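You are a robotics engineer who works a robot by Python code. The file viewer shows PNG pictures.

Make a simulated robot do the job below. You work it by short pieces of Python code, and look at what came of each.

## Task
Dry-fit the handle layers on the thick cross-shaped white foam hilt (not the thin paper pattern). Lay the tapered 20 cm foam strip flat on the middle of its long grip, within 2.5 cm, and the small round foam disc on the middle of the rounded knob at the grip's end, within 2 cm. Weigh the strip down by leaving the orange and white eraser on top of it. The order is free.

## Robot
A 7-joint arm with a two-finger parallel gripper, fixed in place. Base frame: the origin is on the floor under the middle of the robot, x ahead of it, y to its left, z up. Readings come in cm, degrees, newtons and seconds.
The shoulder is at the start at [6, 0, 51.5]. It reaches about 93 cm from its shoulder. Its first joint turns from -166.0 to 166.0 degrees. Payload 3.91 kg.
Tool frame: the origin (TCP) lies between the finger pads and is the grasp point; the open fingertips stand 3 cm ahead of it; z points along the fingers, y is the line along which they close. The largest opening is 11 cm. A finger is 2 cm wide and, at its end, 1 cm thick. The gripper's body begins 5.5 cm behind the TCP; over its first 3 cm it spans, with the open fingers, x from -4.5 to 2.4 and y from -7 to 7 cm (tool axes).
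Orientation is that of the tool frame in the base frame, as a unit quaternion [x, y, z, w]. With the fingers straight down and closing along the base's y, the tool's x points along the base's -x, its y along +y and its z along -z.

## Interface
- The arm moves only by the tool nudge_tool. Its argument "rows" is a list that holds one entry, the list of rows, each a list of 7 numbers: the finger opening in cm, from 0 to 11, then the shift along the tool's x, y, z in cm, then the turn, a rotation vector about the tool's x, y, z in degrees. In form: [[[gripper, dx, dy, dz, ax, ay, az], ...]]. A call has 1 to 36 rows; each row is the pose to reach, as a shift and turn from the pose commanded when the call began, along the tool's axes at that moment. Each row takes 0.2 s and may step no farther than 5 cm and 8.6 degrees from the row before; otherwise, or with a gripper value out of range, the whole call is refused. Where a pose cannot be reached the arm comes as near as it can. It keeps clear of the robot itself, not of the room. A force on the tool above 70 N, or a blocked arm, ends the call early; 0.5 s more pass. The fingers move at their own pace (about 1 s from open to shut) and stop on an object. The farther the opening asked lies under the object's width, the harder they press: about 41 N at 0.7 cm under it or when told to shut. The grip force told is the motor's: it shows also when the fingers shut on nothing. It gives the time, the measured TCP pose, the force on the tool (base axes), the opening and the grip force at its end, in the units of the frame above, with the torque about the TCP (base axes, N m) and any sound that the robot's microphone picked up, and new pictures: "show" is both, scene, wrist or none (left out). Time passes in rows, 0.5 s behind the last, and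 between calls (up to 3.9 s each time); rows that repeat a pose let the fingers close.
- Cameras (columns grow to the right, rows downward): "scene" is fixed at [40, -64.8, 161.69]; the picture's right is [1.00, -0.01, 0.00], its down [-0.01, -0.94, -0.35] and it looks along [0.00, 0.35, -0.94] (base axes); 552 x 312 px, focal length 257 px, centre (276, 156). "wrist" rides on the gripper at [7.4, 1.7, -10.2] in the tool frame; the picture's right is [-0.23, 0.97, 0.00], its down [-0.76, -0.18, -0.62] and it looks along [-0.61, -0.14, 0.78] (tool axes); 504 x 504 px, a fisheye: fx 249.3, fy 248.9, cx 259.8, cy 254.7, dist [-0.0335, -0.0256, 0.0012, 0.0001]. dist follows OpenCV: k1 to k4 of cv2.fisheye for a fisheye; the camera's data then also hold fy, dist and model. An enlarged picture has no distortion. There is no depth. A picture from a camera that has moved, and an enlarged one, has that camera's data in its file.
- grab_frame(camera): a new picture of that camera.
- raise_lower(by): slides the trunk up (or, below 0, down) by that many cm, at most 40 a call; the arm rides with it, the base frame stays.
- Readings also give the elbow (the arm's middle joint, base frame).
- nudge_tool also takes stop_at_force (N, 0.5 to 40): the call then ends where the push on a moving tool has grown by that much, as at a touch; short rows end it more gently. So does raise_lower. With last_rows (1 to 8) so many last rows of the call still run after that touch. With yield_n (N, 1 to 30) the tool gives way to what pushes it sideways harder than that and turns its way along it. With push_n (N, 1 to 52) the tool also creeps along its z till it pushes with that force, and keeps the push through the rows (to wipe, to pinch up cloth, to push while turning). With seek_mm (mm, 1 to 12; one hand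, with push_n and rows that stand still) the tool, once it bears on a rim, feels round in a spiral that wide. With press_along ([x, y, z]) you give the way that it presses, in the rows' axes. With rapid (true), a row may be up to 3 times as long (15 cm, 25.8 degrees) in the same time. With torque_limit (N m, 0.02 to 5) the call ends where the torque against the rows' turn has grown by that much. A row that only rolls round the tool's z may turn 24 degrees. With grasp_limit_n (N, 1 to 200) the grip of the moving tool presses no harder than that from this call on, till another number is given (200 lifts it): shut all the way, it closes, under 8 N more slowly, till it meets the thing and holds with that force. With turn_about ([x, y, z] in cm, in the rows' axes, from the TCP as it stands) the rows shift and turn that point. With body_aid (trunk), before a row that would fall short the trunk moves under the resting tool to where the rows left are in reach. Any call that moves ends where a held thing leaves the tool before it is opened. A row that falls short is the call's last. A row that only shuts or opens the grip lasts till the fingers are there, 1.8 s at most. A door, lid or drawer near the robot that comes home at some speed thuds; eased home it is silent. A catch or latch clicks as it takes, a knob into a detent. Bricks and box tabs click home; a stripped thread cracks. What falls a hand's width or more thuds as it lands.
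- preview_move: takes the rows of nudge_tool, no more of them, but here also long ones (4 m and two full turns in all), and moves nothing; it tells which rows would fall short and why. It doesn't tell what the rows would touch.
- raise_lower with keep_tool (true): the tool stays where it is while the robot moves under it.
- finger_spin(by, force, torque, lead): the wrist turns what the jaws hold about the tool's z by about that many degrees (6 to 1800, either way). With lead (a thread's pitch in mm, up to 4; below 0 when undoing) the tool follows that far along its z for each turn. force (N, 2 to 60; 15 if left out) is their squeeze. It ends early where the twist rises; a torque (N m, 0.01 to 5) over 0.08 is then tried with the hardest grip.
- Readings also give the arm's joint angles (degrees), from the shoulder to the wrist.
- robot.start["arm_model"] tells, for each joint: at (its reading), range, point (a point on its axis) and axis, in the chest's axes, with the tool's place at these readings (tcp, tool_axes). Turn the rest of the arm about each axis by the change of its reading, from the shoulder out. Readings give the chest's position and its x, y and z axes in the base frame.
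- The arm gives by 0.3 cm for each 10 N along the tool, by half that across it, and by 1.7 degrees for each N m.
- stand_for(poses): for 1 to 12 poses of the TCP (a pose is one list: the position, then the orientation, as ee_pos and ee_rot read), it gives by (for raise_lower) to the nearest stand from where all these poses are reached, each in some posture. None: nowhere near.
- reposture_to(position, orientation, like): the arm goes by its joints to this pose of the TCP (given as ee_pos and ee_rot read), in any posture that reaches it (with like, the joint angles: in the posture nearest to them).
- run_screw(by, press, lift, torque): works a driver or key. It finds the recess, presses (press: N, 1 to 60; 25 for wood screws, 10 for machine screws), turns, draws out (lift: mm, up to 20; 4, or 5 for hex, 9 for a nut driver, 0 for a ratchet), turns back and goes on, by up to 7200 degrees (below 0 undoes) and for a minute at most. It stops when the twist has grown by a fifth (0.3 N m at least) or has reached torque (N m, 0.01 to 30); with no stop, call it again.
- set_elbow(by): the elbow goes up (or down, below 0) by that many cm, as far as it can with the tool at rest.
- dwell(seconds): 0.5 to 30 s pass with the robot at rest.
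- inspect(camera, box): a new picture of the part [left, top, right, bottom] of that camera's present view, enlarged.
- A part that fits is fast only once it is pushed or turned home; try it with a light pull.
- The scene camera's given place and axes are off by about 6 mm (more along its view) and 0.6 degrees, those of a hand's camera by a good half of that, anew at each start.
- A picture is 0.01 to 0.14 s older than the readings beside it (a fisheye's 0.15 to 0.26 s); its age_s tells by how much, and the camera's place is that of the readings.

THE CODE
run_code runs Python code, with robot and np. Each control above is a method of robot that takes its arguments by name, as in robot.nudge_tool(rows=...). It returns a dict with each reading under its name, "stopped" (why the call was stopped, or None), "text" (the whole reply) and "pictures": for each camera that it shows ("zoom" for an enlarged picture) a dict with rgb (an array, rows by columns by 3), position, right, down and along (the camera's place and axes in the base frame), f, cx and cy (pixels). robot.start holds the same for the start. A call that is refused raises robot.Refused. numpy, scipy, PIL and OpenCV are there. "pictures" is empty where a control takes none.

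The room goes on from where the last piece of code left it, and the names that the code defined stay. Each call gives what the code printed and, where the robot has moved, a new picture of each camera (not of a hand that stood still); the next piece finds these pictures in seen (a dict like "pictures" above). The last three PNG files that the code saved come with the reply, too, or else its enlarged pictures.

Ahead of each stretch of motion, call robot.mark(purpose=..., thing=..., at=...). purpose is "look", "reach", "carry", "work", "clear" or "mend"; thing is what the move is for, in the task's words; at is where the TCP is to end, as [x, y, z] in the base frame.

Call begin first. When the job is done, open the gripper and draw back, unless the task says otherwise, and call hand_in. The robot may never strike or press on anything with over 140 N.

Request:
begin()

```text
The code runs in /workdir/runs/start0.
time: 0.0
ee_pos: [33.72, 1.73, 83.15]
ee_rot: [0.0, 1.0, -0.001, 0.0]
contact_force: [0.1, 0.4, 0.1]
torque: [0.02, 0.0, 0.01]
gripper_width: 11.0
finger_force: 0.0
joint angles: [-0.1, -11.5, 2.3, 82.7, 0.5, 108.7, 2.5]
elbow: [2.45, 0.18, 88.83]
trunk travel left (down, up): [-7.0, 12.0]
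chest position: [0.07, -0.01, 51.5]
chest axes: [[1.0, 0.0, -0.0004], [0.0, 1.0, -0.0011], [0.0004, 0.0011, 1.0]]
at 0 s; pictures: scene, wrist
```

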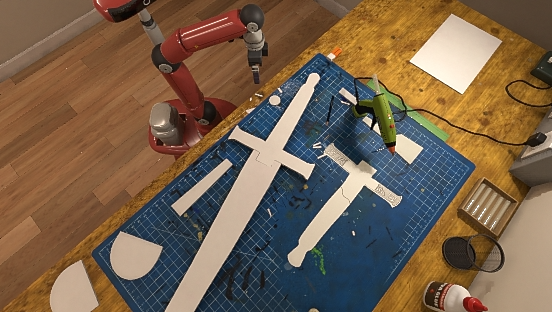

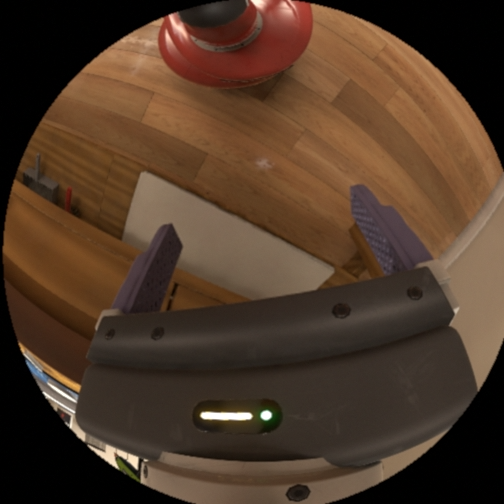

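```python
from PIL import Image
print(robot.start.keys())
print({k:v for k,v in robot.start.items() if k!='pictures'})
for k,v in robot.start['pictures'].items():
    print(k,{a:b for a,b in v.items() if a!='rgb'})
r=robot.inspect(camera='scene',box=[150,30,450,290])
z=r['pictures']['zoom']; print({a:b for a,b in z.items() if a!='rgb'}, z['rgb'].shape)
r=robot.inspect(camera='scene',box=[255,35,365,135])
r=robot.inspect(camera='scene',box=[160,125,270,235])
```

```text
dict_keys(['stopped', 'text', 'time', 'ee_pos', 'ee_rot', 'contact_force', 'torque', 'gripper_width', 'finger_force', 'joint angles', 'elbow', 'trunk travel left (down, up)', 'chest position', 'chest axes', 'pictures', 'arm_model'])
{'stopped': None, 'text': 'time: 0.0\nee_pos: [33.72, 1.73, 83.15]\nee_rot: [0.0, 1.0, -0.001, 0.0]\ncontact_force: [0.1, 0.4, 0.1]\ntorque: [0.02, 0.0, 0.01]\ngripper_width: 11.0\nfinger_force: 0.0\njoint angles: [-0.1, -11.5, 2.3, 82.7, 0.5, 108.7, 2.5]\nelbow: [2.45, 0.18, 88.83]\ntrunk travel left (down, up): [-7.0, 12.0]\nchest position: [0.07, -0.01, 51.5]\nchest axes: [[1.0, 0.0, -0.0004], [0.0, 1.0, -0.0011], [0.0004, 0.0011, 1.0]]', 'time': 0.0, 'ee_pos': [33.72, 1.73, 83.15], 'ee_rot': [0.0, 1.0, -0.001, 0.0], 'contact_force': [0.1, 0.4, 0.1], 'torque': [0.02, 0.0, 0.01], 'gripper_width': 11.0, 'finger_force': 0.0, 'joint angles': [-0.1, -11.5, 2.3, 82.7, 0.5, 108.7, 2.5], 'elbow': [2.45, 0.18, 88.83], 'trunk travel left (down, up)': [-7.0, 12.0], 'chest position': [0.07, -0.01, 51.5], 'chest axes': [[1.0, 0.0, -0.0004], [0.0, 1.0, -0.0011], [0.0004, 0.0011, 1.0]], 'arm_model': {'at': [-0.14, -11.5, 2.27, 82.75, 0.48, 108.75, 2.51], 'range': [[-164.0, 164.0], [-84.0, 118.0], [-147.0, 147.0], [2.0, 147.0], [-164.0, 164.0], [-115.0, 115.0], [-172.0, 172.0]], 'point': [[5.99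, -0.04, -16.73], [5.98, -0.06, 0.02], [3.74, -0.07, 11.03], [2.22, 0.04, 37.47], [11.46, 0.47, 44.63], [33.69, 1.44, 52.19], [33.69, 1.45, 45.19]], 'axis': [[0.0004, 0.0011, -1.0], [-0.0024, 1.0, 0.0011], [-0.1998, -0.0016, 0.9798], [-0.0411, 0.9991, -0.0068], [0.9459, 0.0411, 0.3218], [-0.0438, 0.999, 0.0012], [0.0003, 0.0012, -1.0]], 'slides': [False, False, False, False, False, False, False], 'tcp': [33.7, 1.46, 31.69], 'tool_axes': [[-1.0, -0.0001, -0.0003], [-0.0001, 1.0, 0.0012], [0.0003, 0.0012, -1.0]]}}
scene {'position': array([ 40.  , -64.8 , 161.69]), 'right': array([ 1.    , -0.0093,  0.    ]), 'down': array([-0.0087, -0.9355, -0.3532]), 'along': array([ 0.0033,  0.3532, -0.9356]), 'f': 256.7, 'cx': 276.0, 'cy': 156.0, 'age_s': 0.049}
wrist {'position': array([26.45,  3.31, 93.37]), 'right': array([ 0.2271,  0.9739, -0.0014]), 'down': array([ 0.7612, -0.1766,  0.624 ]), 'along': array([ 0.6075, -0.1428, -0.7814]), 'f': 249.3, 'cx': 259.8, 'cy': 254.7, 'fy': 248.9, 'dist': array([-0.0335, -0.0256,  0.0012,  0.0001]), 'model': 'fisheye', 'age_s': 0.168}
{'position': array([ 40.  , -64.8 , 161.69]), 'right': array([ 1.    , -0.0093,  0.    ]), 'down': array([-0.0087, -0.9355, -0.3532]), 'along': array([ 0.0033,  0.3532, -0.9356]), 'f': 308.0, 'cx': 247.2, 'cy': 151.2, 'age_s': 0.049} (312, 552, 3)
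at 0 s; pictures: 002_zoom.png, 003_zoom.png, 004_zoom.png
```

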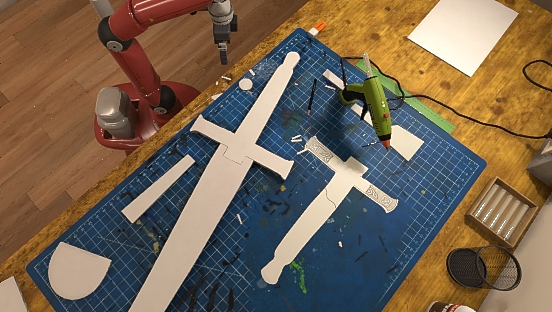

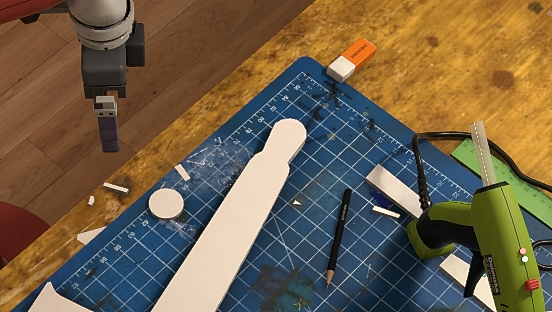

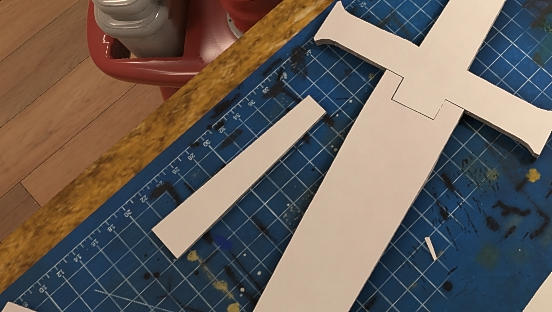

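```python
import cv2
Z={}
def zoom(name,box,cam='scene',s=2):
    r=robot.inspect(camera=cam,box=box)
    z=r['pictures']['zoom']; Z[name]=z
    print(name,{a:b for a,b in z.items() if a in('f','cx','cy')},z['rgb'].shape)
    im=cv2.resize(z['rgb'],None,fx=s,fy=s,interpolation=cv2.INTER_CUBIC)
    Image.fromarray(im).save(name+'.png')
    return z
zoom('strip',[150,155,256,215])
zoom('grip',[220,65,380,165])
zoom('eraser',[270,42,362,94])
```

```text
strip {'f': 1334.7, 'cx': 655.6, 'cy': 5.2} (312, 552, 3)
grip {'f': 800.8, 'cx': 201.1, 'cy': 283.9} (312, 552, 3)
eraser {'f': 1540.0, 'cx': 36.0, 'cy': 684.0} (312, 552, 3)
at 0 s; pictures: strip.png, grip.png, eraser.png
```

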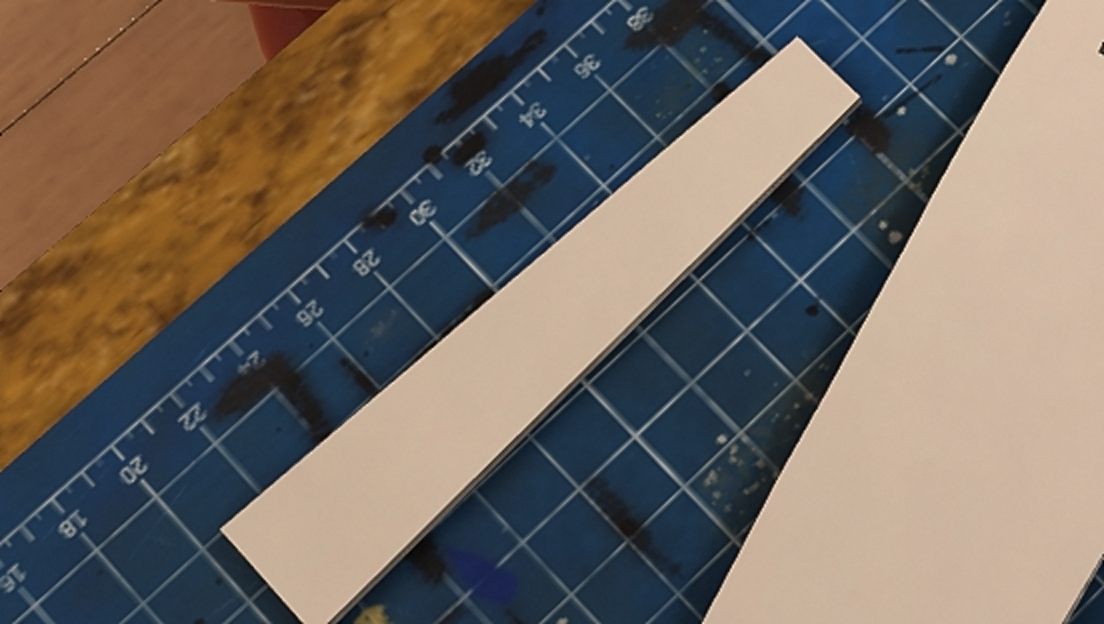

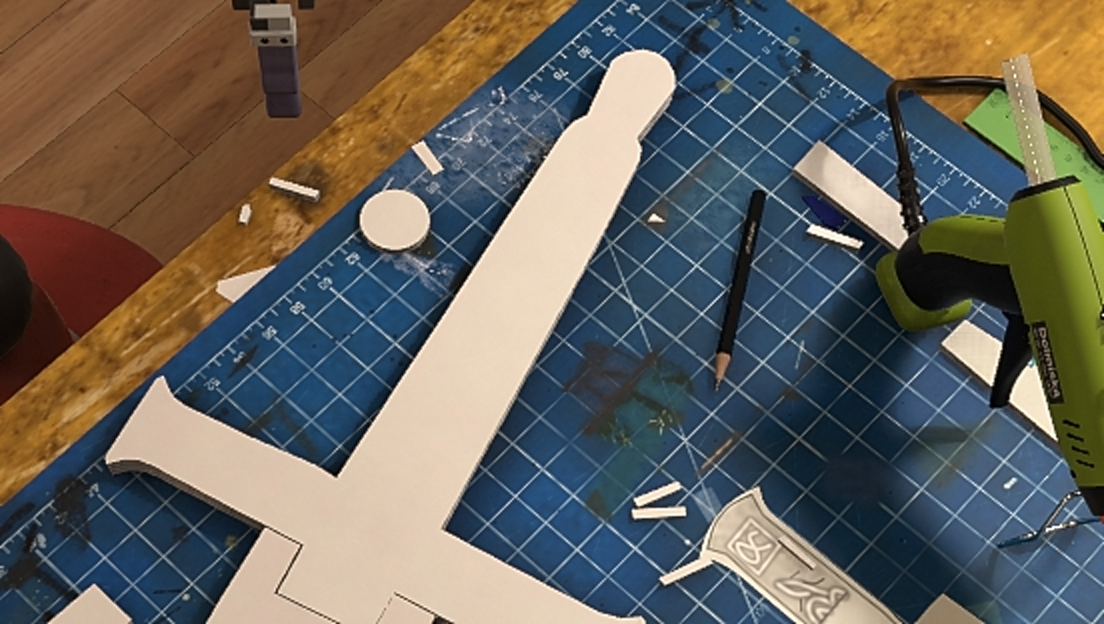

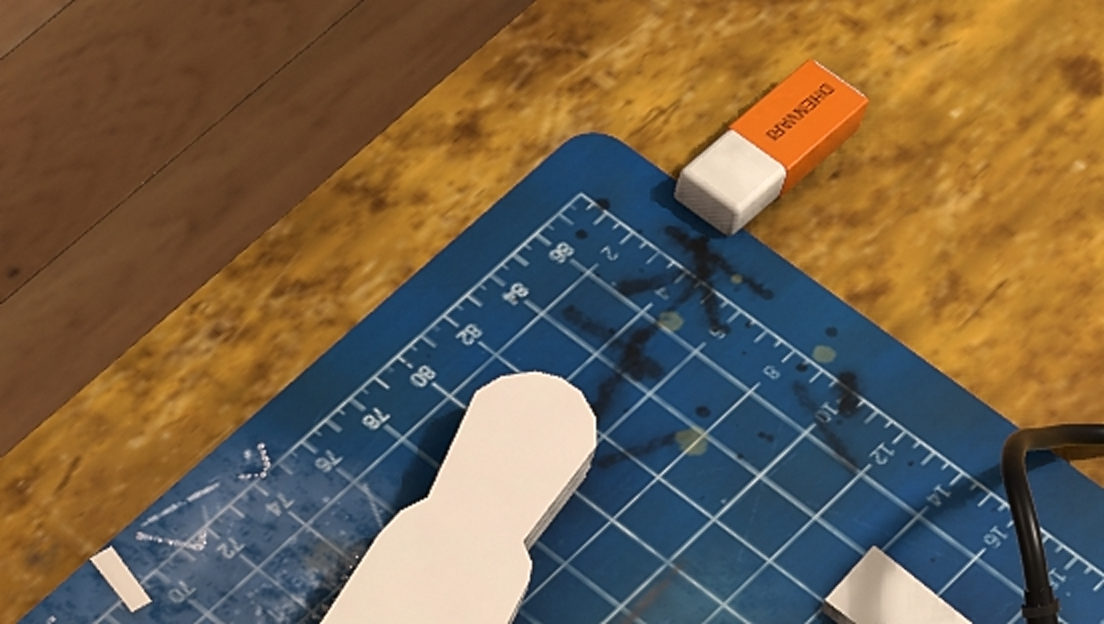

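```python
def ray(z,u,v,s=1):
    u=(u+0.5)/s-0.5; v=(v+0.5)/s-0.5
    if z.get('model')=='fisheye':
        K=np.array([[z['f'],0,z['cx']],[0,z['fy'],z['cy']],[0,0,1.]])
        p=cv2.fisheye.undistortPoints(np.array([[[u,v]]],float),K,np.array(z['dist'],float))[0,0]
        a,b=p
    else:
        a=(u-z['cx'])/z['f']; b=(v-z['cy'])/z['f']
    d=z['along']+a*z['right']+b*z['down']
    return np.array(z['position'],float),d/np.linalg.norm(d)
def hit(z,u,v,h,s=1):
    o,d=ray(z,u,v,s); return o+d*(h-o[2])/d[2]
for h in (70,72,75,78,80,85,90):
    a=hit(Z['strip'],113,447,h,2); b=hit(Z['eraser'],582,194,h,2); c=hit(Z['strip'],408,185,h,2)
    s1=hit(Z['strip'],220,529,h,2); s2=hit(Z['strip'],800,37,h,2)
    print(h,a.round(1),b.round(1),np.linalg.norm(a-b).round(2),np.linalg.norm(a-c).round(2),np.linalg.norm(s1-s2).round(2))
r=robot.grab_frame(camera='scene'); S0=r['pictures']['scene']
Image.fromarray(cv2.resize(S0['rgb'],None,fx=2.5,fy=2.5,interpolation=cv2.INTER_CUBIC)).save('scene.png')
r=robot.grab_frame(camera='wrist'); W0=r['pictures']['wrist']
Image.fromarray(cv2.resize(W0['rgb'],None,fx=2,fy=2,interpolation=cv2.INTER_CUBIC)).save('wrist.png')
zoom('robot',[90,0,330,170])
```

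```text
70 [ -1.3 -45.9  70. ] [59.7 16.3 70. ] 87.11 13.1 25.85
72 [ -0.4 -46.3  72. ] [59.3 14.5 72. ] 85.21 12.81 25.29
75 [  1.  -46.9  75. ] [58.6 11.9 75. ] 82.36 12.39 24.44
78 [  2.3 -47.6  78. ] [58.   9.2 78. ] 79.51 11.96 23.59
80 [  3.2 -48.   80. ] [57.5  7.5 80. ] 77.61 11.67 23.03
85 [  5.5 -49.   85. ] [56.5  3.  85. ] 72.86 10.96 21.62
90 [  7.7 -50.   90. ] [55.4 -1.4 90. ] 68.11 10.24 20.21
robot {'f': 471.1, 'cx': 397.1, 'cy': 286.3} (312, 552, 3)
at 0 s; pictures: scene.png, wrist.png, robot.png
```

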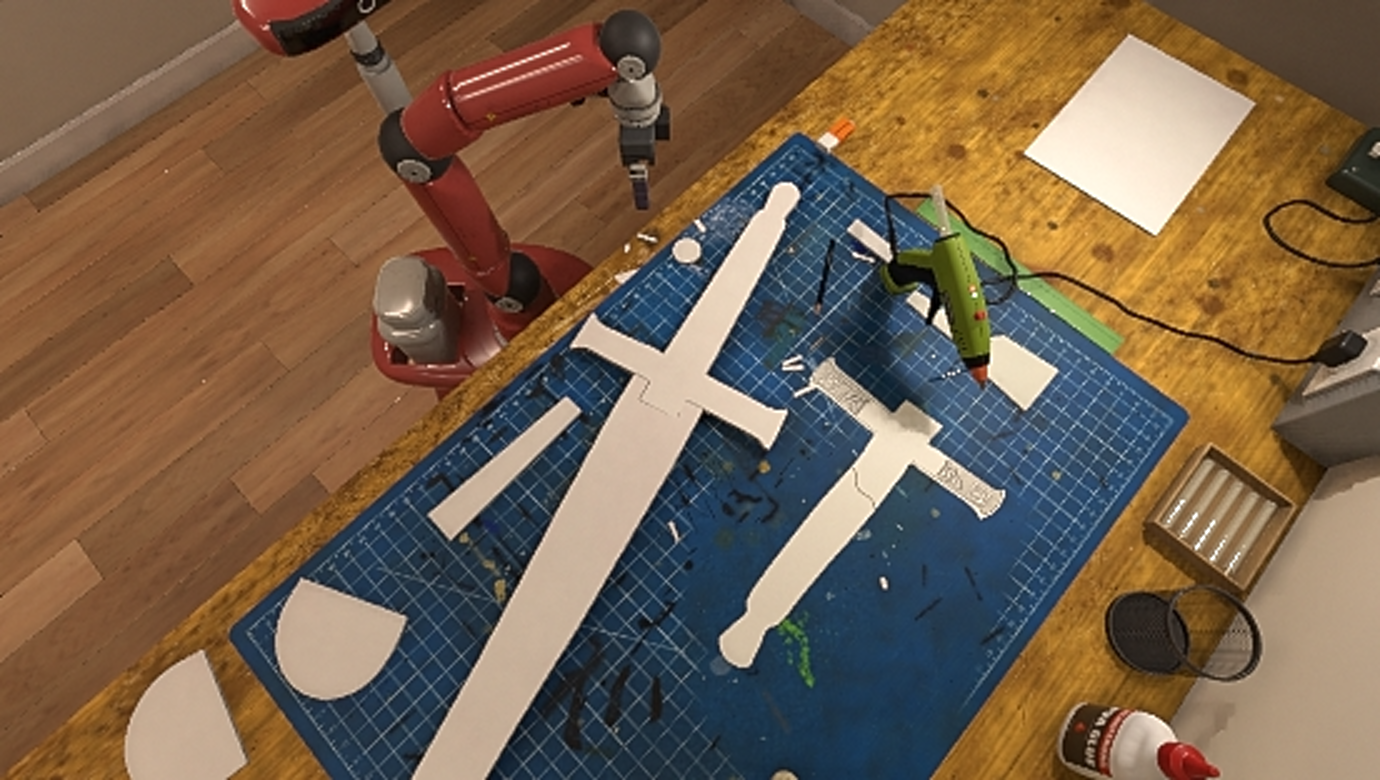

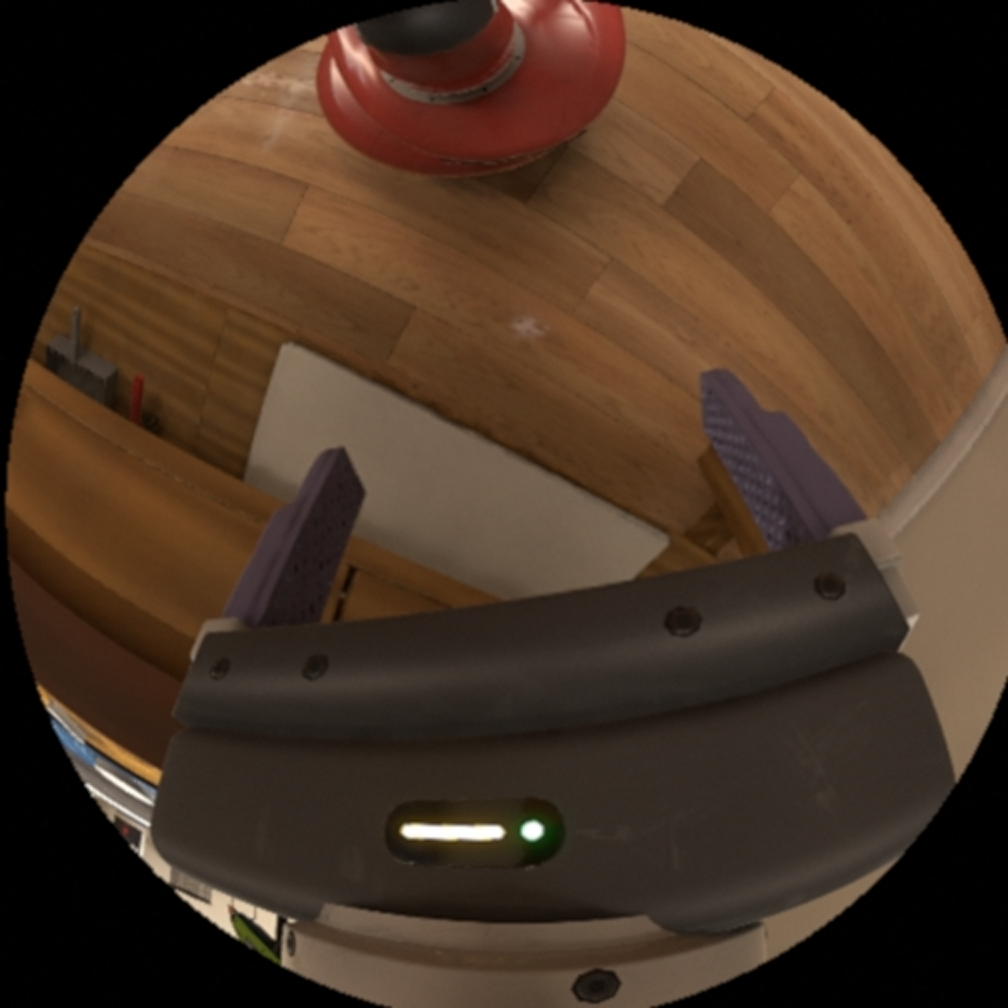

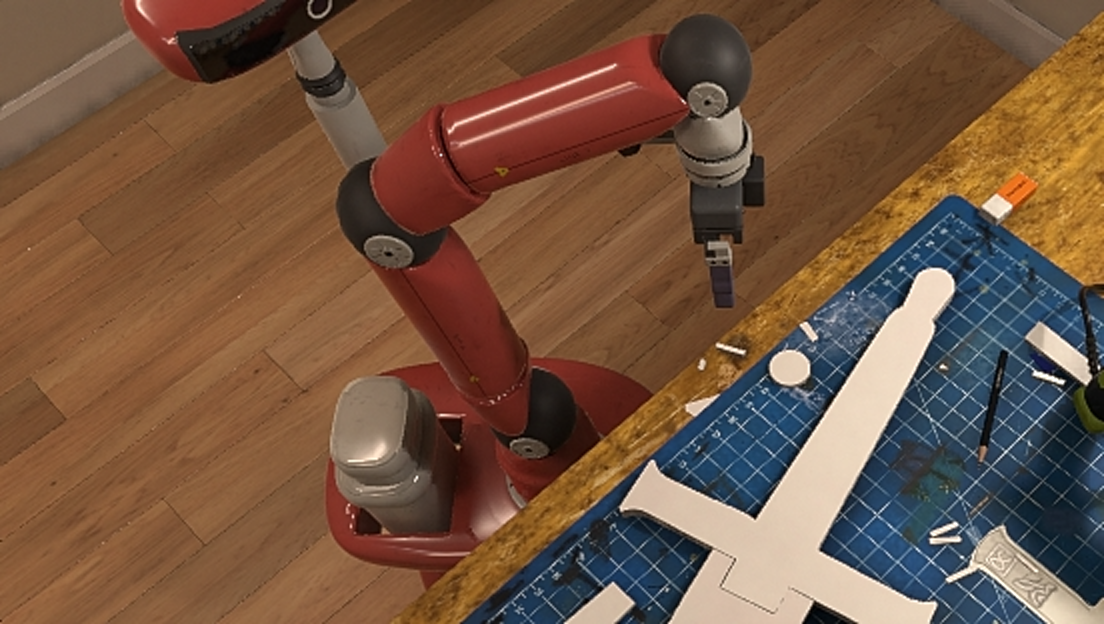

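```python
def proj(z,P):
    P=np.asarray(P,float); d=P-np.array(z['position'])
    x=d@z['right']; y=d@z['down']; w=d@z['along']
    if z.get('model')=='fisheye':
        r=np.hypot(x,y); th=np.arctan2(r,w); k=z['dist']
        td=th*(1+k[0]*th**2+k[1]*th**4+k[2]*th**6+k[3]*th**8)
        r=np.maximum(r,1e-9)
        u=z['cx']+z['f']*td*x/r; v=z['cy']+z['fy']*td*y/r
        bad=th>1.3
    else:
        u=z['cx']+z['f']*x/w; v=z['cy']+z['f']*y/w; bad=w<=0
    return np.stack([np.where(bad,-999,u),np.where(bad,-999,v)],-1)
def ortho(zs,x0,x1,y0,y1,h,ppc,name=None,grid=5):
    xs=np.arange(x0,x1,1/ppc); ys=np.arange(y1,y0,-1/ppc)
    X,Y=np.meshgrid(xs,ys); P=np.stack([X,Y,np.full_like(X,h)],-1)
    out=np.zeros(X.shape+(3,),np.uint8)
    for z in zs:
        uv=proj(z,P).astype(np.float32); H,W=z['rgb'].shape[:2]
        m=(uv[...,0]>=0)&(uv[...,0]<=W-1)&(uv[...,1]>=0)&(uv[...,1]<=H-1)
        im=cv2.remap(z['rgb'],uv[...,0],uv[...,1],cv2.INTER_CUBIC); out[m]=im[m]
    raw=out.copy()
    if grid:
        ov=out.copy()
        for x in np.arange(np.ceil(x0/grid)*grid,x1,grid):
            c=int(round((x-x0)*ppc)); cv2.line(ov,(c,0),(c,out.shape[0]),(255,0,0),1)
        for y in np.arange(np.ceil(y0/grid)*grid,y1,grid):
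            c=int(round((y1-y)*ppc)); cv2.line(ov,(0,c),(out.shape[1],c),(255,0,0),1)
        out=cv2.addWeighted(out,0.6,ov,0.4,0)
        for x in np.arange(np.ceil(x0/grid)*grid,x1,grid):
            c=int(round((x-x0)*ppc));cv2.putText(out,'%g'%x,(c+2,12),0,0.45,(0,255,0),1)
        for y in np.arange(np.ceil(y0/grid)*grid,y1,grid):
            c=int(round((y1-y)*ppc));cv2.putText(out,'%g'%y,(2,c-2),0,0.45,(0,255,0),1)
    if name: Image.fromarray(out).save(name)
    return raw
tiles=[]
for t in range(30,240,48):
    for l in range(140,390,84):
        tiles.append(robot.inspect(camera='scene',box=[l,t,l+92,t+52])['pictures']['zoom'])
ortho([S0]+tiles,-5,80,-65,15,90.1,13,'map.png');
ortho([S0]+tiles,25,65,-35,8,91.3,25,'map2.png');
ortho([S0]+tiles,5,35,-60,-30,90.6,33,'map3.png');
```

```text
at 0 s; pictures: map.png, map2.png, map3.png
```

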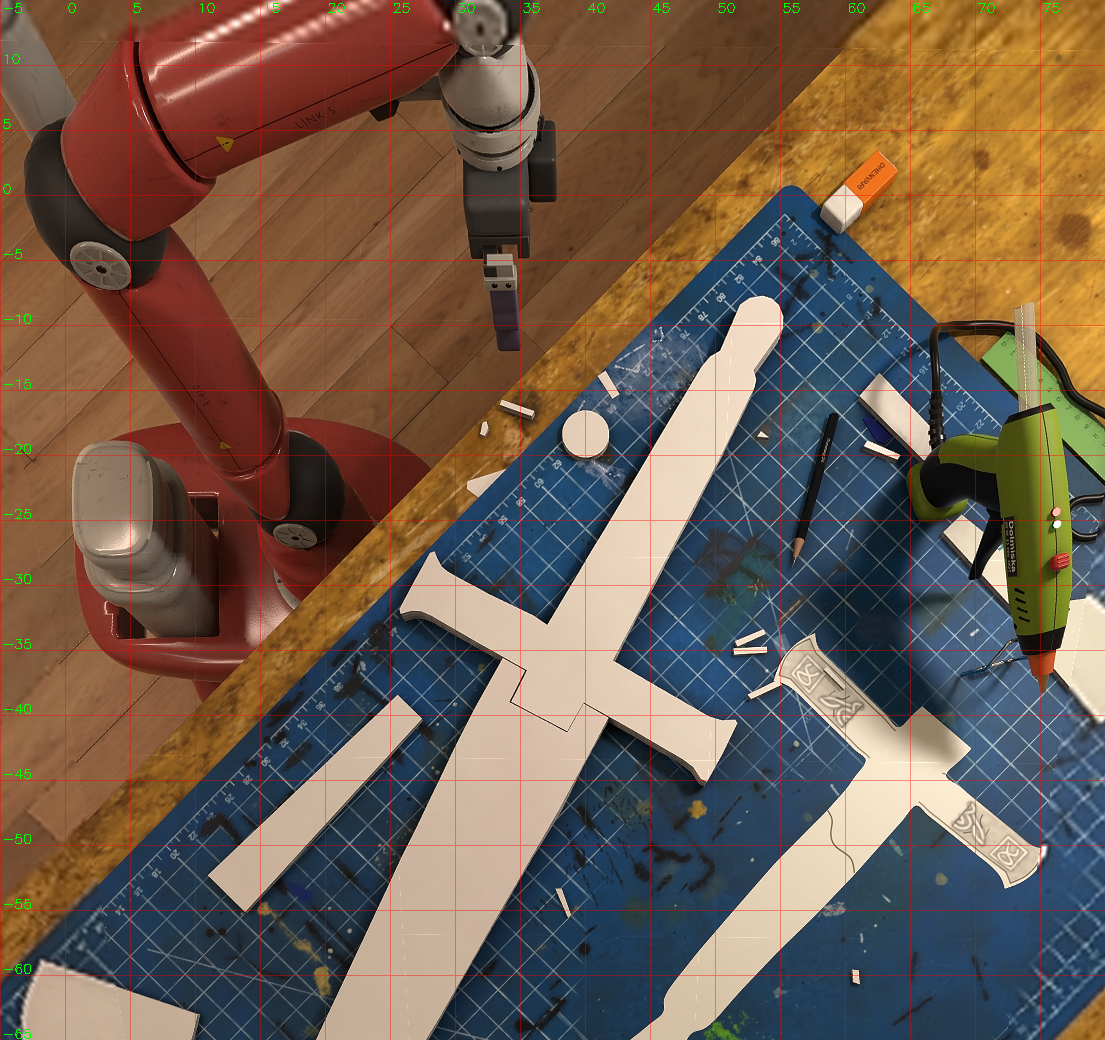

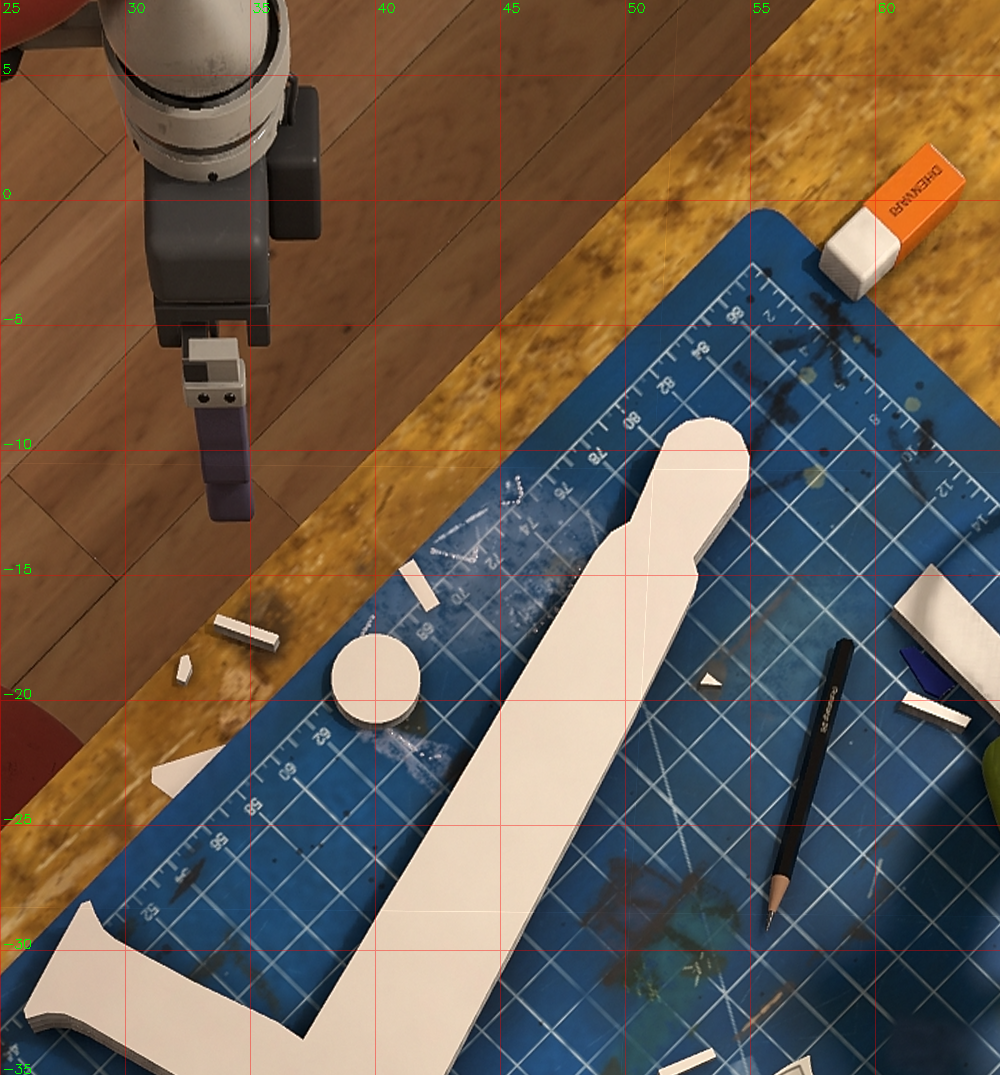

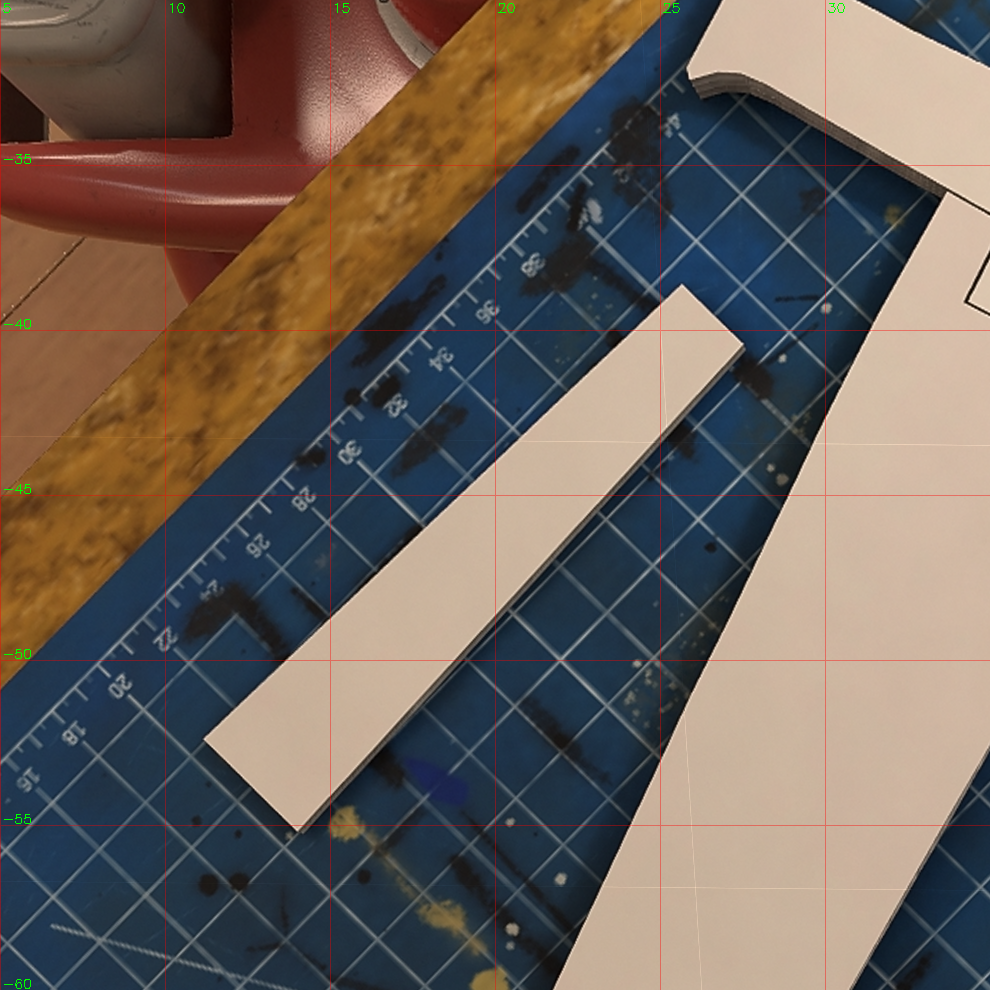

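```python
from scipy.spatial.transform import Rotation as Rot, Slerp
R0=Rot.from_quat([0,1,0,0])
def ori(yaw,tilt=0):
    # tilt: about the closing line, positive = fingers lean outward (along yaw direction)
    return Rot.from_euler('z',yaw,degrees=True)*Rot.from_euler('y',-tilt,degrees=True)*R0
print(ori(45,15).as_matrix().round(2))
def pose(p,R): return [float(a) for a in p]+[float(a) for a in R.as_quat()]
tests={'strip':([19.6,-46.7,93.2],45.6,0),'strip_up':([19.6,-46.7,96.5],45.6,0),'strip_up2':([19.6,-46.7,99],45.6,0),'grip':([45.6,-24.3,98],61,0),'disc':([40,-19,98],35,0),'knob':([53,-11,94.7],40,0),'knob_up':([53,-11,97],40,0),
'er0':([60.7,-0.7,93.2],47,0),'er10':([60.2,-1.2,93.2],47,10),'er15':([60.2,-1.2,93.2],47,15),'er20':([60,-1.4,93.2],47,20),'er20up':([60,-1.4,96.5],47,20)}
for k,(p,y,t) in tests.items():
    r=robot.stand_for(poses=[pose(p,ori(y,t))]); print(k,r['text'] if isinstance(r,dict) else r)
z=zoom('hand',[210,40,302,92])
im=cv2.resize(z['rgb'],None,fx=2,fy=2,interpolation=cv2.INTER_CUBIC)
p=np.array(robot.start['ee_pos']);R=Rot.from_quat(robot.start['ee_rot'])
for y in(-6.5,-5.5,5.5,6.5):
    for x in(-1,1):
        uv=(proj(z,p+R.apply([x,y,3]))+.5)*2-.5; print(x,y,uv); cv2.circle(im,tuple(int(round(a)) for a in uv),2,(0,255,0),-1)
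Image.fromarray(im).save('hand.png')
im=cv2.resize(W0['rgb'],None,fx=2,fy=2,interpolation=cv2.INTER_CUBIC)
for y in(-6.5,-5.5,5.5,6.5):
    for x in(-1,1):
      for zz in (0,3):
        uv=(proj(W0,p+R.apply([x,y,zz]))+.5)*2-.5; cv2.circle(im,tuple(int(round(a)) for a in uv),2,(0,255,0),-1)
Image.fromarray(im).save('wrist.png')
```

```text
[[-0.68 -0.71  0.18]
 [-0.68  0.71  0.18]
 [-0.26  0.   -0.97]]
strip by: None
strip_up by: None
strip_up2 by: None
grip by: None
disc by: None
knob by: None
knob_up by: None
er0 by: None
er10 by: None
er15 by: None
er20 by: None
er20up by: None
hand {'f': 1540.0, 'cx': 396.0, 'cy': 696.0} (312, 552, 3)
-1 -6.5 [607.99578512 529.38975092]
1 -6.5 [544.77340526 529.88122288]
-1 -5.5 [608.37270216 503.08806671]
1 -5.5 [545.37986229 503.57597968]
-1 5.5 [612.34511941 225.88844402]
1 5.5 [551.7714372  226.33963444]
-1 6.5 [612.69117399 201.74037652]
1 6.5 [552.32823358 202.1884359 ]
at 0 s; pictures: scene, wrist, hand.png, wrist.png
```

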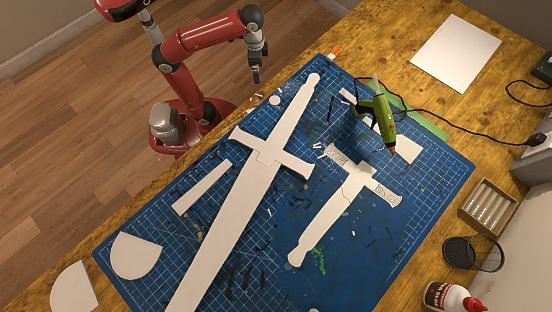

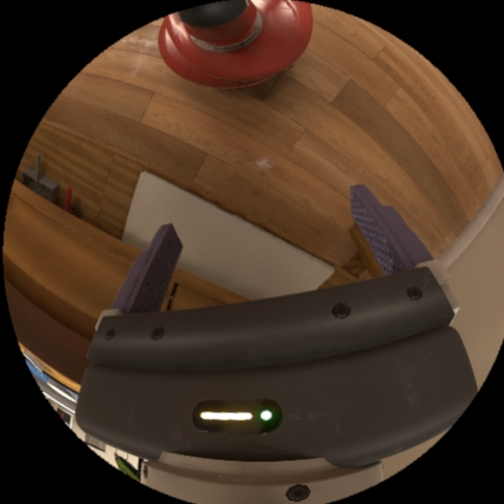

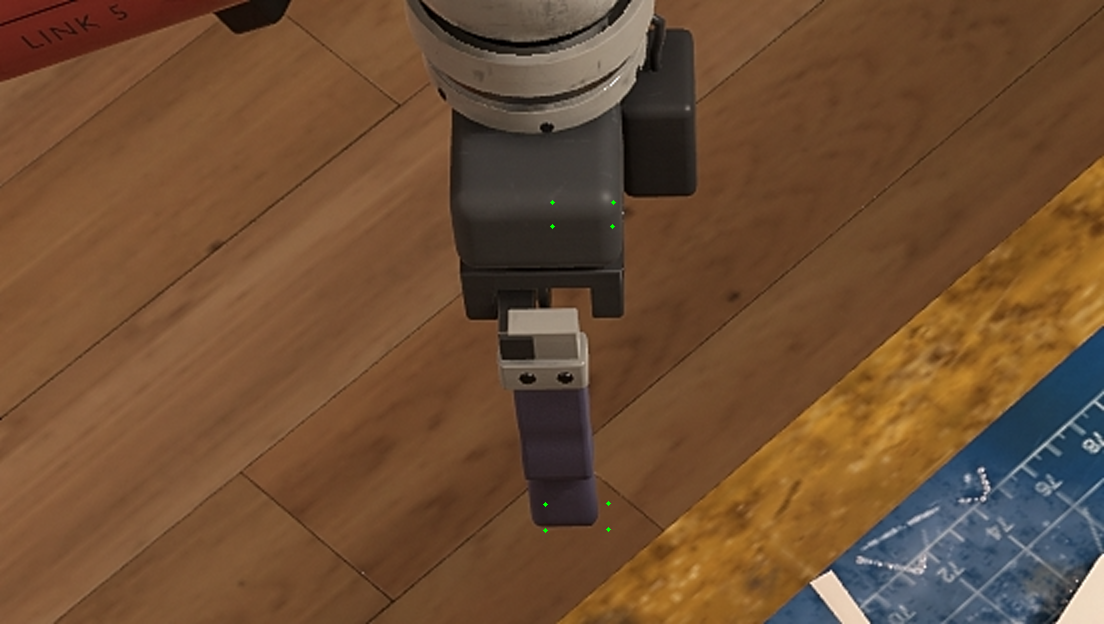

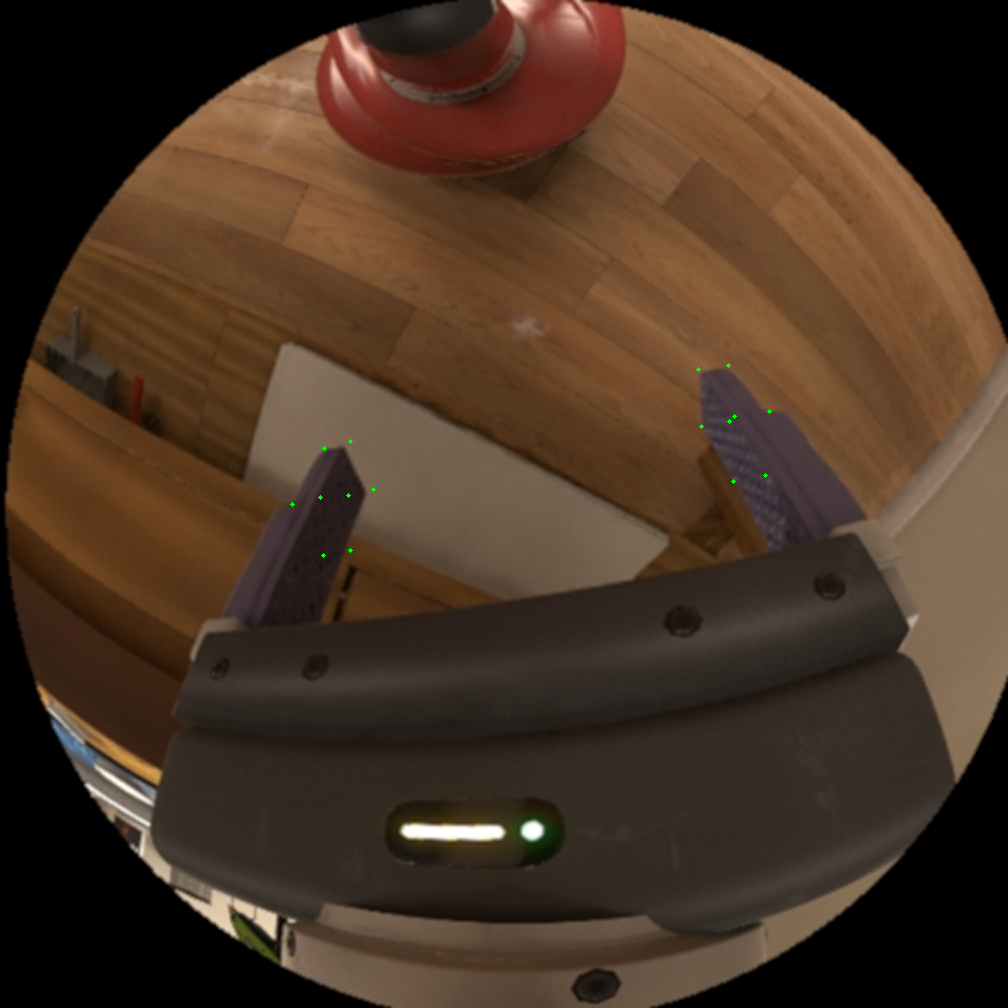

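```python
print(robot.stand_for(poses=[pose([33.72,1.73,83.15],ori(0))]))
for p,y,t in [([33,0,95],0,0),([33,0,100],0,0),([40,0,95],0,0),([40,-19,94],0,0),([40,-19,94],35,0),([45,0,94],0,0),([53,-11,94],0,0),([53,-11,94],0,30),([60,0,94],0,45)]:
    print(p,y,t,robot.stand_for(poses=[pose(p,ori(y,t))])['text'])
cur_p=np.array(robot.start['ee_pos']);cur_R=Rot.from_quat(robot.start['ee_rot'])
def row(g,p,R):
    return [float(g)]+[float(a) for a in cur_R.inv().apply(np.array(p)-cur_p)]+[float(a) for a in (cur_R.inv()*R).as_rotvec(degrees=True)]
for k,(p,y,t) in tests.items():
    r=robot.preview_move(rows=[[row(6,p,ori(y,t))]]); print(k,r['text'])
```

```text
{'stopped': None, 'text': 'by: 10.0', 'by': 10.0, 'pictures': {}}
[33, 0, 95] 0 0 by: 10.0
[33, 0, 100] 0 0 by: None
[40, 0, 95] 0 0 by: 10.0
[40, -19, 94] 0 0 by: 10.0
[40, -19, 94] 35 0 by: 10.0
[45, 0, 94] 0 0 by: 10.0
[53, -11, 94] 0 0 by: None
[53, -11, 94] 0 30 by: 10.0
[60, 0, 94] 0 45 by: 10.0
strip would fall short: row 1 (row 1: joint 6 at its end (1 is at the shoulder); short by 30.3 cm and 27.0 degrees; no clear posture reaches the last pose from here; with body_aid the robot looks for a place from which the rows are in reach)
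strip_up would fall short: row 1 (row 1: joint 6 at its end (1 is at the shoulder); short by 36.7 cm and 32.0 degrees; no clear posture reaches the last pose from here; with body_aid the robot looks for a place from which the rows are in reach)
strip_up2 would fall short: row 1 (row 1: joint 6 at its end (1 is at the shoulder); short by 39.8 cm and 34.0 degrees; no clear posture reaches the last pose from here; with body_aid the robot looks for a place from which the rows are in reach)
grip would fall short: row 1 (row 1: joint 6 at its end (1 is at the shoulder); short by 24.1 cm and 45.0 degrees; no clear posture reaches the last pose from here; with body_aid the robot looks for a place from which the rows are in reach)
disc would fall short: row 1 (row 1: joint 6 at its end (1 is at the shoulder); short by 19.6 cm and 26.0 degrees; no clear posture reaches the last pose from here; with body_aid the robot looks for a place from which the rows are in reach)
knob would fall short: row 1 (row 1: joint 6 at its end (1 is at the shoulder); short by 17.8 cm and 28.0 degrees; no clear posture reaches the last pose from here; with body_aid the robot looks for a place from which the rows are in reach)
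knob_up would fall short: row 1 (row 1: joint 6 at its end (1 is at the shoulder); short by 19.8 cm and 30.0 degrees; no clear posture reaches the last pose from here; with body_aid the robot looks for a place from which the rows are in reach)
er0 would fall short: row 1 (row 1: joint 6 at its end (1 is at the shoulder); short by 19.4 cm and 32.0 degrees; no clear posture reaches the last pose from here; with body_aid the robot looks for a place from which the rows are in reach)
er10 would fall short: row 1 (row 1: joint 6 at its end (1 is at the shoulder); short by 15.5 cm and 26.0 degrees; no clear posture reaches the last pose from here; with body_aid the robot looks for a place from which the rows are in reach)
er15 would fall short: row 1 (row 1: joint 6 at its end (1 is at the shoulder); short by 13.2 cm and 22.0 degrees; the last pose is in reach with the trunk moved by 10.0 cm; with body_aid the robot looks for a place from which the rows are in reach)
er20 would fall short: row 1 (row 1: joint 6 at its end (1 is at the shoulder); short by 10.7 cm and 19.0 degrees; the last pose is in reach with the trunk moved by 10.0 cm; with body_aid the robot looks for a place from which the rows are in reach)
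er20up would fall short: row 1 (row 1: joint 6 at its end (1 is at the shoulder); short by 15.0 cm and 25.0 degrees; no clear posture reaches the last pose from here; with body_aid the robot looks for a place from which the rows are in reach)
at 0 s; pictures: scene, wrist
```

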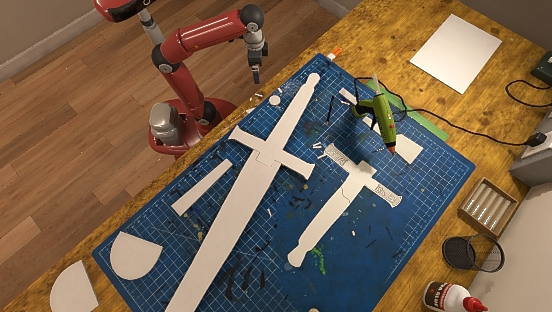

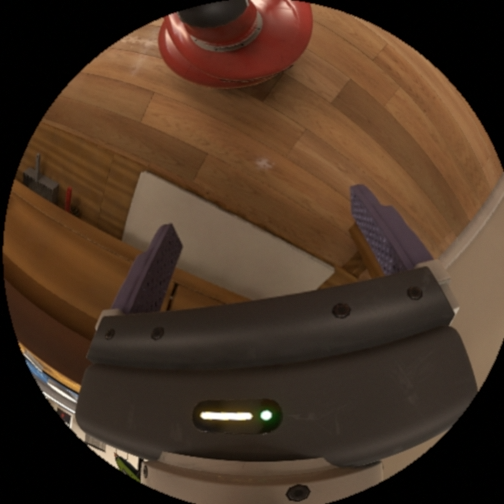

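```python
from scipy.optimize import least_squares, minimize
AM=robot.start['arm_model']; AT=np.array(AM['at']); RG=np.array(AM['range']); PT=np.array(AM['point']); AX=np.array(AM['axis']); AX/=np.linalg.norm(AX,axis=1)[:,None]
TA=np.array(AM['tool_axes']).T
def rod(a,t):
    K=np.array([[0,-a[2],a[1]],[a[2],0,-a[0]],[-a[1],a[0],0]]); return np.eye(3)+np.sin(t)*K+(1-np.cos(t))*K@K
def fk(q,ch=63.5,pts=False):
    R=np.eye(3); t=np.array([0.07,0,ch]); P=[]
    for i in range(7):
        P.append(R@PT[i]+t)
        Ri=rod(AX[i],np.radians(q[i]-AT[i])); t=t+R@(PT[i]-Ri@PT[i]); R=R@Ri
    p=R@np.array(AM['tcp'])+t
    return (p,R@TA,np.array(P)) if pts else (p,R@TA)
def ik(p,R,ch=63.5,q0=None):
    az=np.degrees(np.arctan2(p[1],p[0]-6)); M=R.as_matrix()
    if q0 is None:
        yaw=np.degrees(np.arctan2(-M[1,0],-M[0,0])); q0=np.array([-az,20,0,50,0,110,-(yaw-az)])
    def f(q):
        pp,RR=fk(q,ch); return np.r_[pp-p,Rot.from_matrix(RR@M.T).as_rotvec(degrees=True)*.5,0.002*q[2]]
    s=least_squares(f,q0); return s.x,np.linalg.norm(s.fun[:6])
for ch in (63.5,):
  for r_ in (28,32,36,39,42,44,46,47,48,49,50):
    print(r_,[ (z_,ik(np.array([6+r_,0,z_]),ori(0),ch)[0][[3,5]].round(1).tolist()) for z_ in (93.2,94.7,96,97,98)])
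for t in (10,15,20,25,30):
    for z_ in (90.2,93,96):
        R=ori(47,t); p=np.array([61,-1,z_])-R.apply([0,0,3]); q,e=ik(p,R); print('er',t,z_,q.round(1),round(e,2))
for t in (0,-10,-20,-30,-40):
    for nm,xy,yw,zs in (('strip',[20,-46.7],45.6,(90.2,93.5)),('grip',[46,-24.3],61,(91.7,93.5))):
      for z_ in zs:
        R=ori(yw,t); p=np.array(xy+[z_])-R.apply([0,0,3]); q,e=ik(p,R); print(nm,t,z_,q.round(1),round(e,2))
```

```text
28 [(93.2, [87.2, 105.3]), (94.7, [83.7, 107.9]), (96, [80.5, 110.2]), (97, [78.0, 111.9]), (98, [75.3, 113.8])]
32 [(93.2, [81.7, 104.9]), (94.7, [78.0, 107.5]), (96, [74.7, 109.9]), (97, [72.1, 111.8]), (98, [69.3, 113.7])]
36 [(93.2, [75.2, 105.2]), (94.7, [71.3, 108.0]), (96, [67.8, 110.5]), (97, [64.9, 112.5]), (98, [61.9, 114.6])]
39 [(93.2, [69.5, 106.0]), (94.7, [65.4, 108.9]), (96, [61.6, 111.6]), (97, [58.5, 113.7]), (98, [55.1, 116.0])]
42 [(93.2, [62.9, 107.3]), (94.7, [58.5, 110.5]), (96, [54.2, 113.4]), (97, [50.6, 115.8]), (98, [46.6, 118.4])]
44 [(93.2, [57.9, 108.6]), (94.7, [53.0, 112.0]), (96, [48.3, 115.2]), (97, [44.1, 117.9]), (98, [39.3, 121.0])]
46 [(93.2, [52.1, 110.4]), (94.7, [46.6, 114.1]), (96, [40.9, 117.8]), (97, [35.6, 121.1]), (98, [28.7, 125.2])]
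47 [(93.2, [48.9, 111.5]), (94.7, [42.8, 115.5]), (96, [36.4, 119.5]), (97, [29.9, 123.5]), (98, [18.5, 129.9])]
48 [(93.2, [45.2, 112.8]), (94.7, [38.5, 117.1]), (96, [30.7, 121.9]), (97, [20.8, 127.6]), (98, [12.1, 132.3])]
49 [(93.2, [41.1, 114.3]), (94.7, [33.2, 119.3]), (96, [22.2, 125.7]), (97, [12.1, 131.2]), (98, [12.1, 131.3])]
50 [(93.2, [36.3, 116.3]), (94.7, [26.1, 122.4]), (96, [12.1, 130.2]), (97, [12.1, 130.2]), (98, [12.1, 130.3])]
er 10 90.2 [  4.2  36.8   0.   20.    8.6 116.7 -46.9] 0.0
er 10 93 [  4.4  38.8   0.3  12.1   8.9 121.  -45.9] 1.56
er 10 96 [  4.5  36.9   0.6  12.1   9.  121.  -45.5] 3.44
er 15 90.2 [  6.   29.5  -0.   34.4  12.4 106.6 -48.5] 0.0
er 15 93 [ 6.00e+00  3.85e+01  1.00e-01  1.21e+01  1.37e+01  1.19e+02 -4.52e+01] 0.53
er 15 96 [  6.2  36.6   0.6  12.1  13.5 119.  -44.7] 2.41
er 20 90.2 [  7.8  25.1   0.   43.   16.4  99.7 -50.3] 0.0
er 20 93 [  7.8  31.    0.   27.3  17.1 109.1 -47.4] 0.0
er 20 96 [  8.   36.5   0.7  12.1  18.  117.  -44.1] 1.33
er 25 90.2 [  9.6  21.5   0.   50.   20.6  93.8 -52.6] 0.0
er 25 93 [  9.6  25.4   0.   38.7  21.  100.8 -49.9] 0.0
er 25 96 [ 9.60e+00  3.64e+01  1.00e-01  1.21e+01  2.28e+01  1.15e+02 -4.38e+01] 0.21
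er 30 90.2 [ 11.4  18.6  -0.   56.2  25.2  88.6 -55.3] 0.0
er 30 93 [ 11.4  21.4   0.   46.8  25.2  94.5 -52.5] 0.0
er 30 96 [ 11.4  26.8  -0.   32.1  25.8 102.9 -48.5] 0.0
strip 0 90.2 [  73.3   23.8    0.    42.3   -0.   113.9 -118.9] 0.0
strip 0 93.5 [  73.3   33.7    0.    17.7   -0.   128.5 -119. ] 0.0
grip 0 91.7 [ 3.120e+01  2.110e+01 -0.000e+00  4.370e+01 -1.000e-01  1.151e+02
 -9.220e+01] 0.0
grip 0 93.5 [ 3.120e+01  2.450e+01  0.000e+00  3.460e+01 -1.000e-01  1.209e+02
 -9.220e+01] 0.0
strip -10 90.2 [  68.9   19.     0.    50.5   -9.5  106.1 -117.5] 0.0
strip -10 93.5 [  68.9   24.    -0.    36.1  -10.1  115.3 -119.2] 0.0
grip -10 91.7 [ 26.2  20.7   0.   45.1 -11.  114.3 -91.7] 0.0
grip -10 93.5 [ 26.2  23.8  -0.   36.6 -11.6 119.6 -92.9] 0.0
strip -20 90.2 [  64.4   14.9   -0.    58.4  -19.    99.1 -114.3] 0.0
strip -20 93.5 [  64.4   18.4    0.    47.2  -19.6  106.4 -116.9] 0.0
grip -20 91.7 [ 21.4  20.1   0.   48.  -21.7 113.1 -90.8] 0.0
grip -20 93.5 [ 21.4  22.7   0.   40.4 -22.6 117.7 -92.8] 0.0
strip -30 90.2 [  59.9   11.6   -0.    66.   -28.9   93.2 -109.5] 0.0
strip -30 93.5 [  59.9   14.1   -0.    56.7  -29.3   99.1 -112.8] 0.0
grip -30 91.7 [ 16.9  19.6  -0.   52.  -31.9 111.9 -89.2] 0.0
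grip -30 93.5 [ 16.9  21.7   0.   45.4 -32.9 115.6 -91.8] 0.0
strip -40 90.2 [  55.6    9.1   -0.    73.4  -39.2   88.7 -103.4] 0.0
strip -40 93.5 [  55.6   10.8    0.    65.4  -39.2   93.5 -107.3] 0.0
grip -40 91.7 [ 13.1  19.3  -0.   56.7 -41.5 110.9 -87.1] 0.0
grip -40 93.5 [ 13.1  20.8   0.   51.1 -42.6 113.9 -90. ] 0.0
at 0 s; pictures: none, as the robot has not moved
```

```python
robot.mark(purpose='reach',thing='tapered foam strip',at=[21.0,-45.7,93.2])
r=robot.raise_lower(by=12); print(r['text']); last=r
cur_p=np.array(r['ee_pos']);cur_R=Rot.from_quat(r['ee_rot'])
def lean_ori(tip,yaw,lean,tilt=0):
    az=np.arctan2(tip[1],tip[0]-6); ax=np.array([np.sin(az),-np.cos(az),0])
    return Rot.from_rotvec(ax*np.radians(lean))*ori(yaw,tilt)
def tcp_of(tip,R): return np.array(tip,float)-R.apply([0,0,3])
def minlean(tip,yaw,tilt=0,j6=112.5):
    for l in np.arange(0,50,1.):
        R=lean_ori(tip,yaw,l,tilt); q,e=ik(tcp_of(tip,R),R)
        if e<.05 and q[5]<=j6 and q[3]>=28: return l
for nm,xy,yw in (('strip',[21,-45.7],45.6),('grip',[46.7,-23],61),('disc',[40.4,-19],30),('knob',[53.4,-11],30)):
    print(nm,[(z_,minlean(xy+[z_],yw)) for z_ in (90.2,91,91.7,92.5,93.5,94.5,96)])
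```

```text
time: 2.0
ee_pos: [33.83, 1.71, 94.94]
ee_rot: [0.0, 1.0, -0.001, 0.0]
contact_force: [0.4, 0.1, -0.4]
torque: [-0.01, -0.03, 0.0]
gripper_width: 11.0
finger_force: 0.1
joint angles: [-0.1, -11.5, 2.3, 82.8, 0.4, 108.7, 2.5]
elbow: [2.37, 0.09, 101.11]
trunk travel left (down, up): [-19.0, 0.0]
chest position: [0.05, 0.04, 63.5]
chest axes: [[1.0, 0.0, -0.0004], [0.0, 1.0, -0.0011], [0.0004, 0.0011, 1.0]]
strip [(90.2, np.float64(1.0)), (91, np.float64(2.0)), (91.7, np.float64(3.0)), (92.5, np.float64(5.0)), (93.5, np.float64(6.0)), (94.5, np.float64(8.0)), (96, np.float64(11.0))]
grip [(90.2, np.float64(0.0)), (91, np.float64(1.0)), (91.7, np.float64(2.0)), (92.5, np.float64(4.0)), (93.5, np.float64(5.0)), (94.5, np.float64(7.0)), (96, np.float64(10.0))]
disc [(90.2, np.float64(0.0)), (91, np.float64(0.0)), (91.7, np.float64(0.0)), (92.5, np.float64(0.0)), (93.5, np.float64(1.0)), (94.5, np.float64(3.0)), (96, np.float64(5.0))]
knob [(90.2, np.float64(1.0)), (91, np.float64(3.0)), (91.7, np.float64(4.0)), (92.5, np.float64(5.0)), (93.5, np.float64(7.0)), (94.5, np.float64(9.0)), (96, np.float64(11.0))]
at 2 s; pictures: scene, wrist
```

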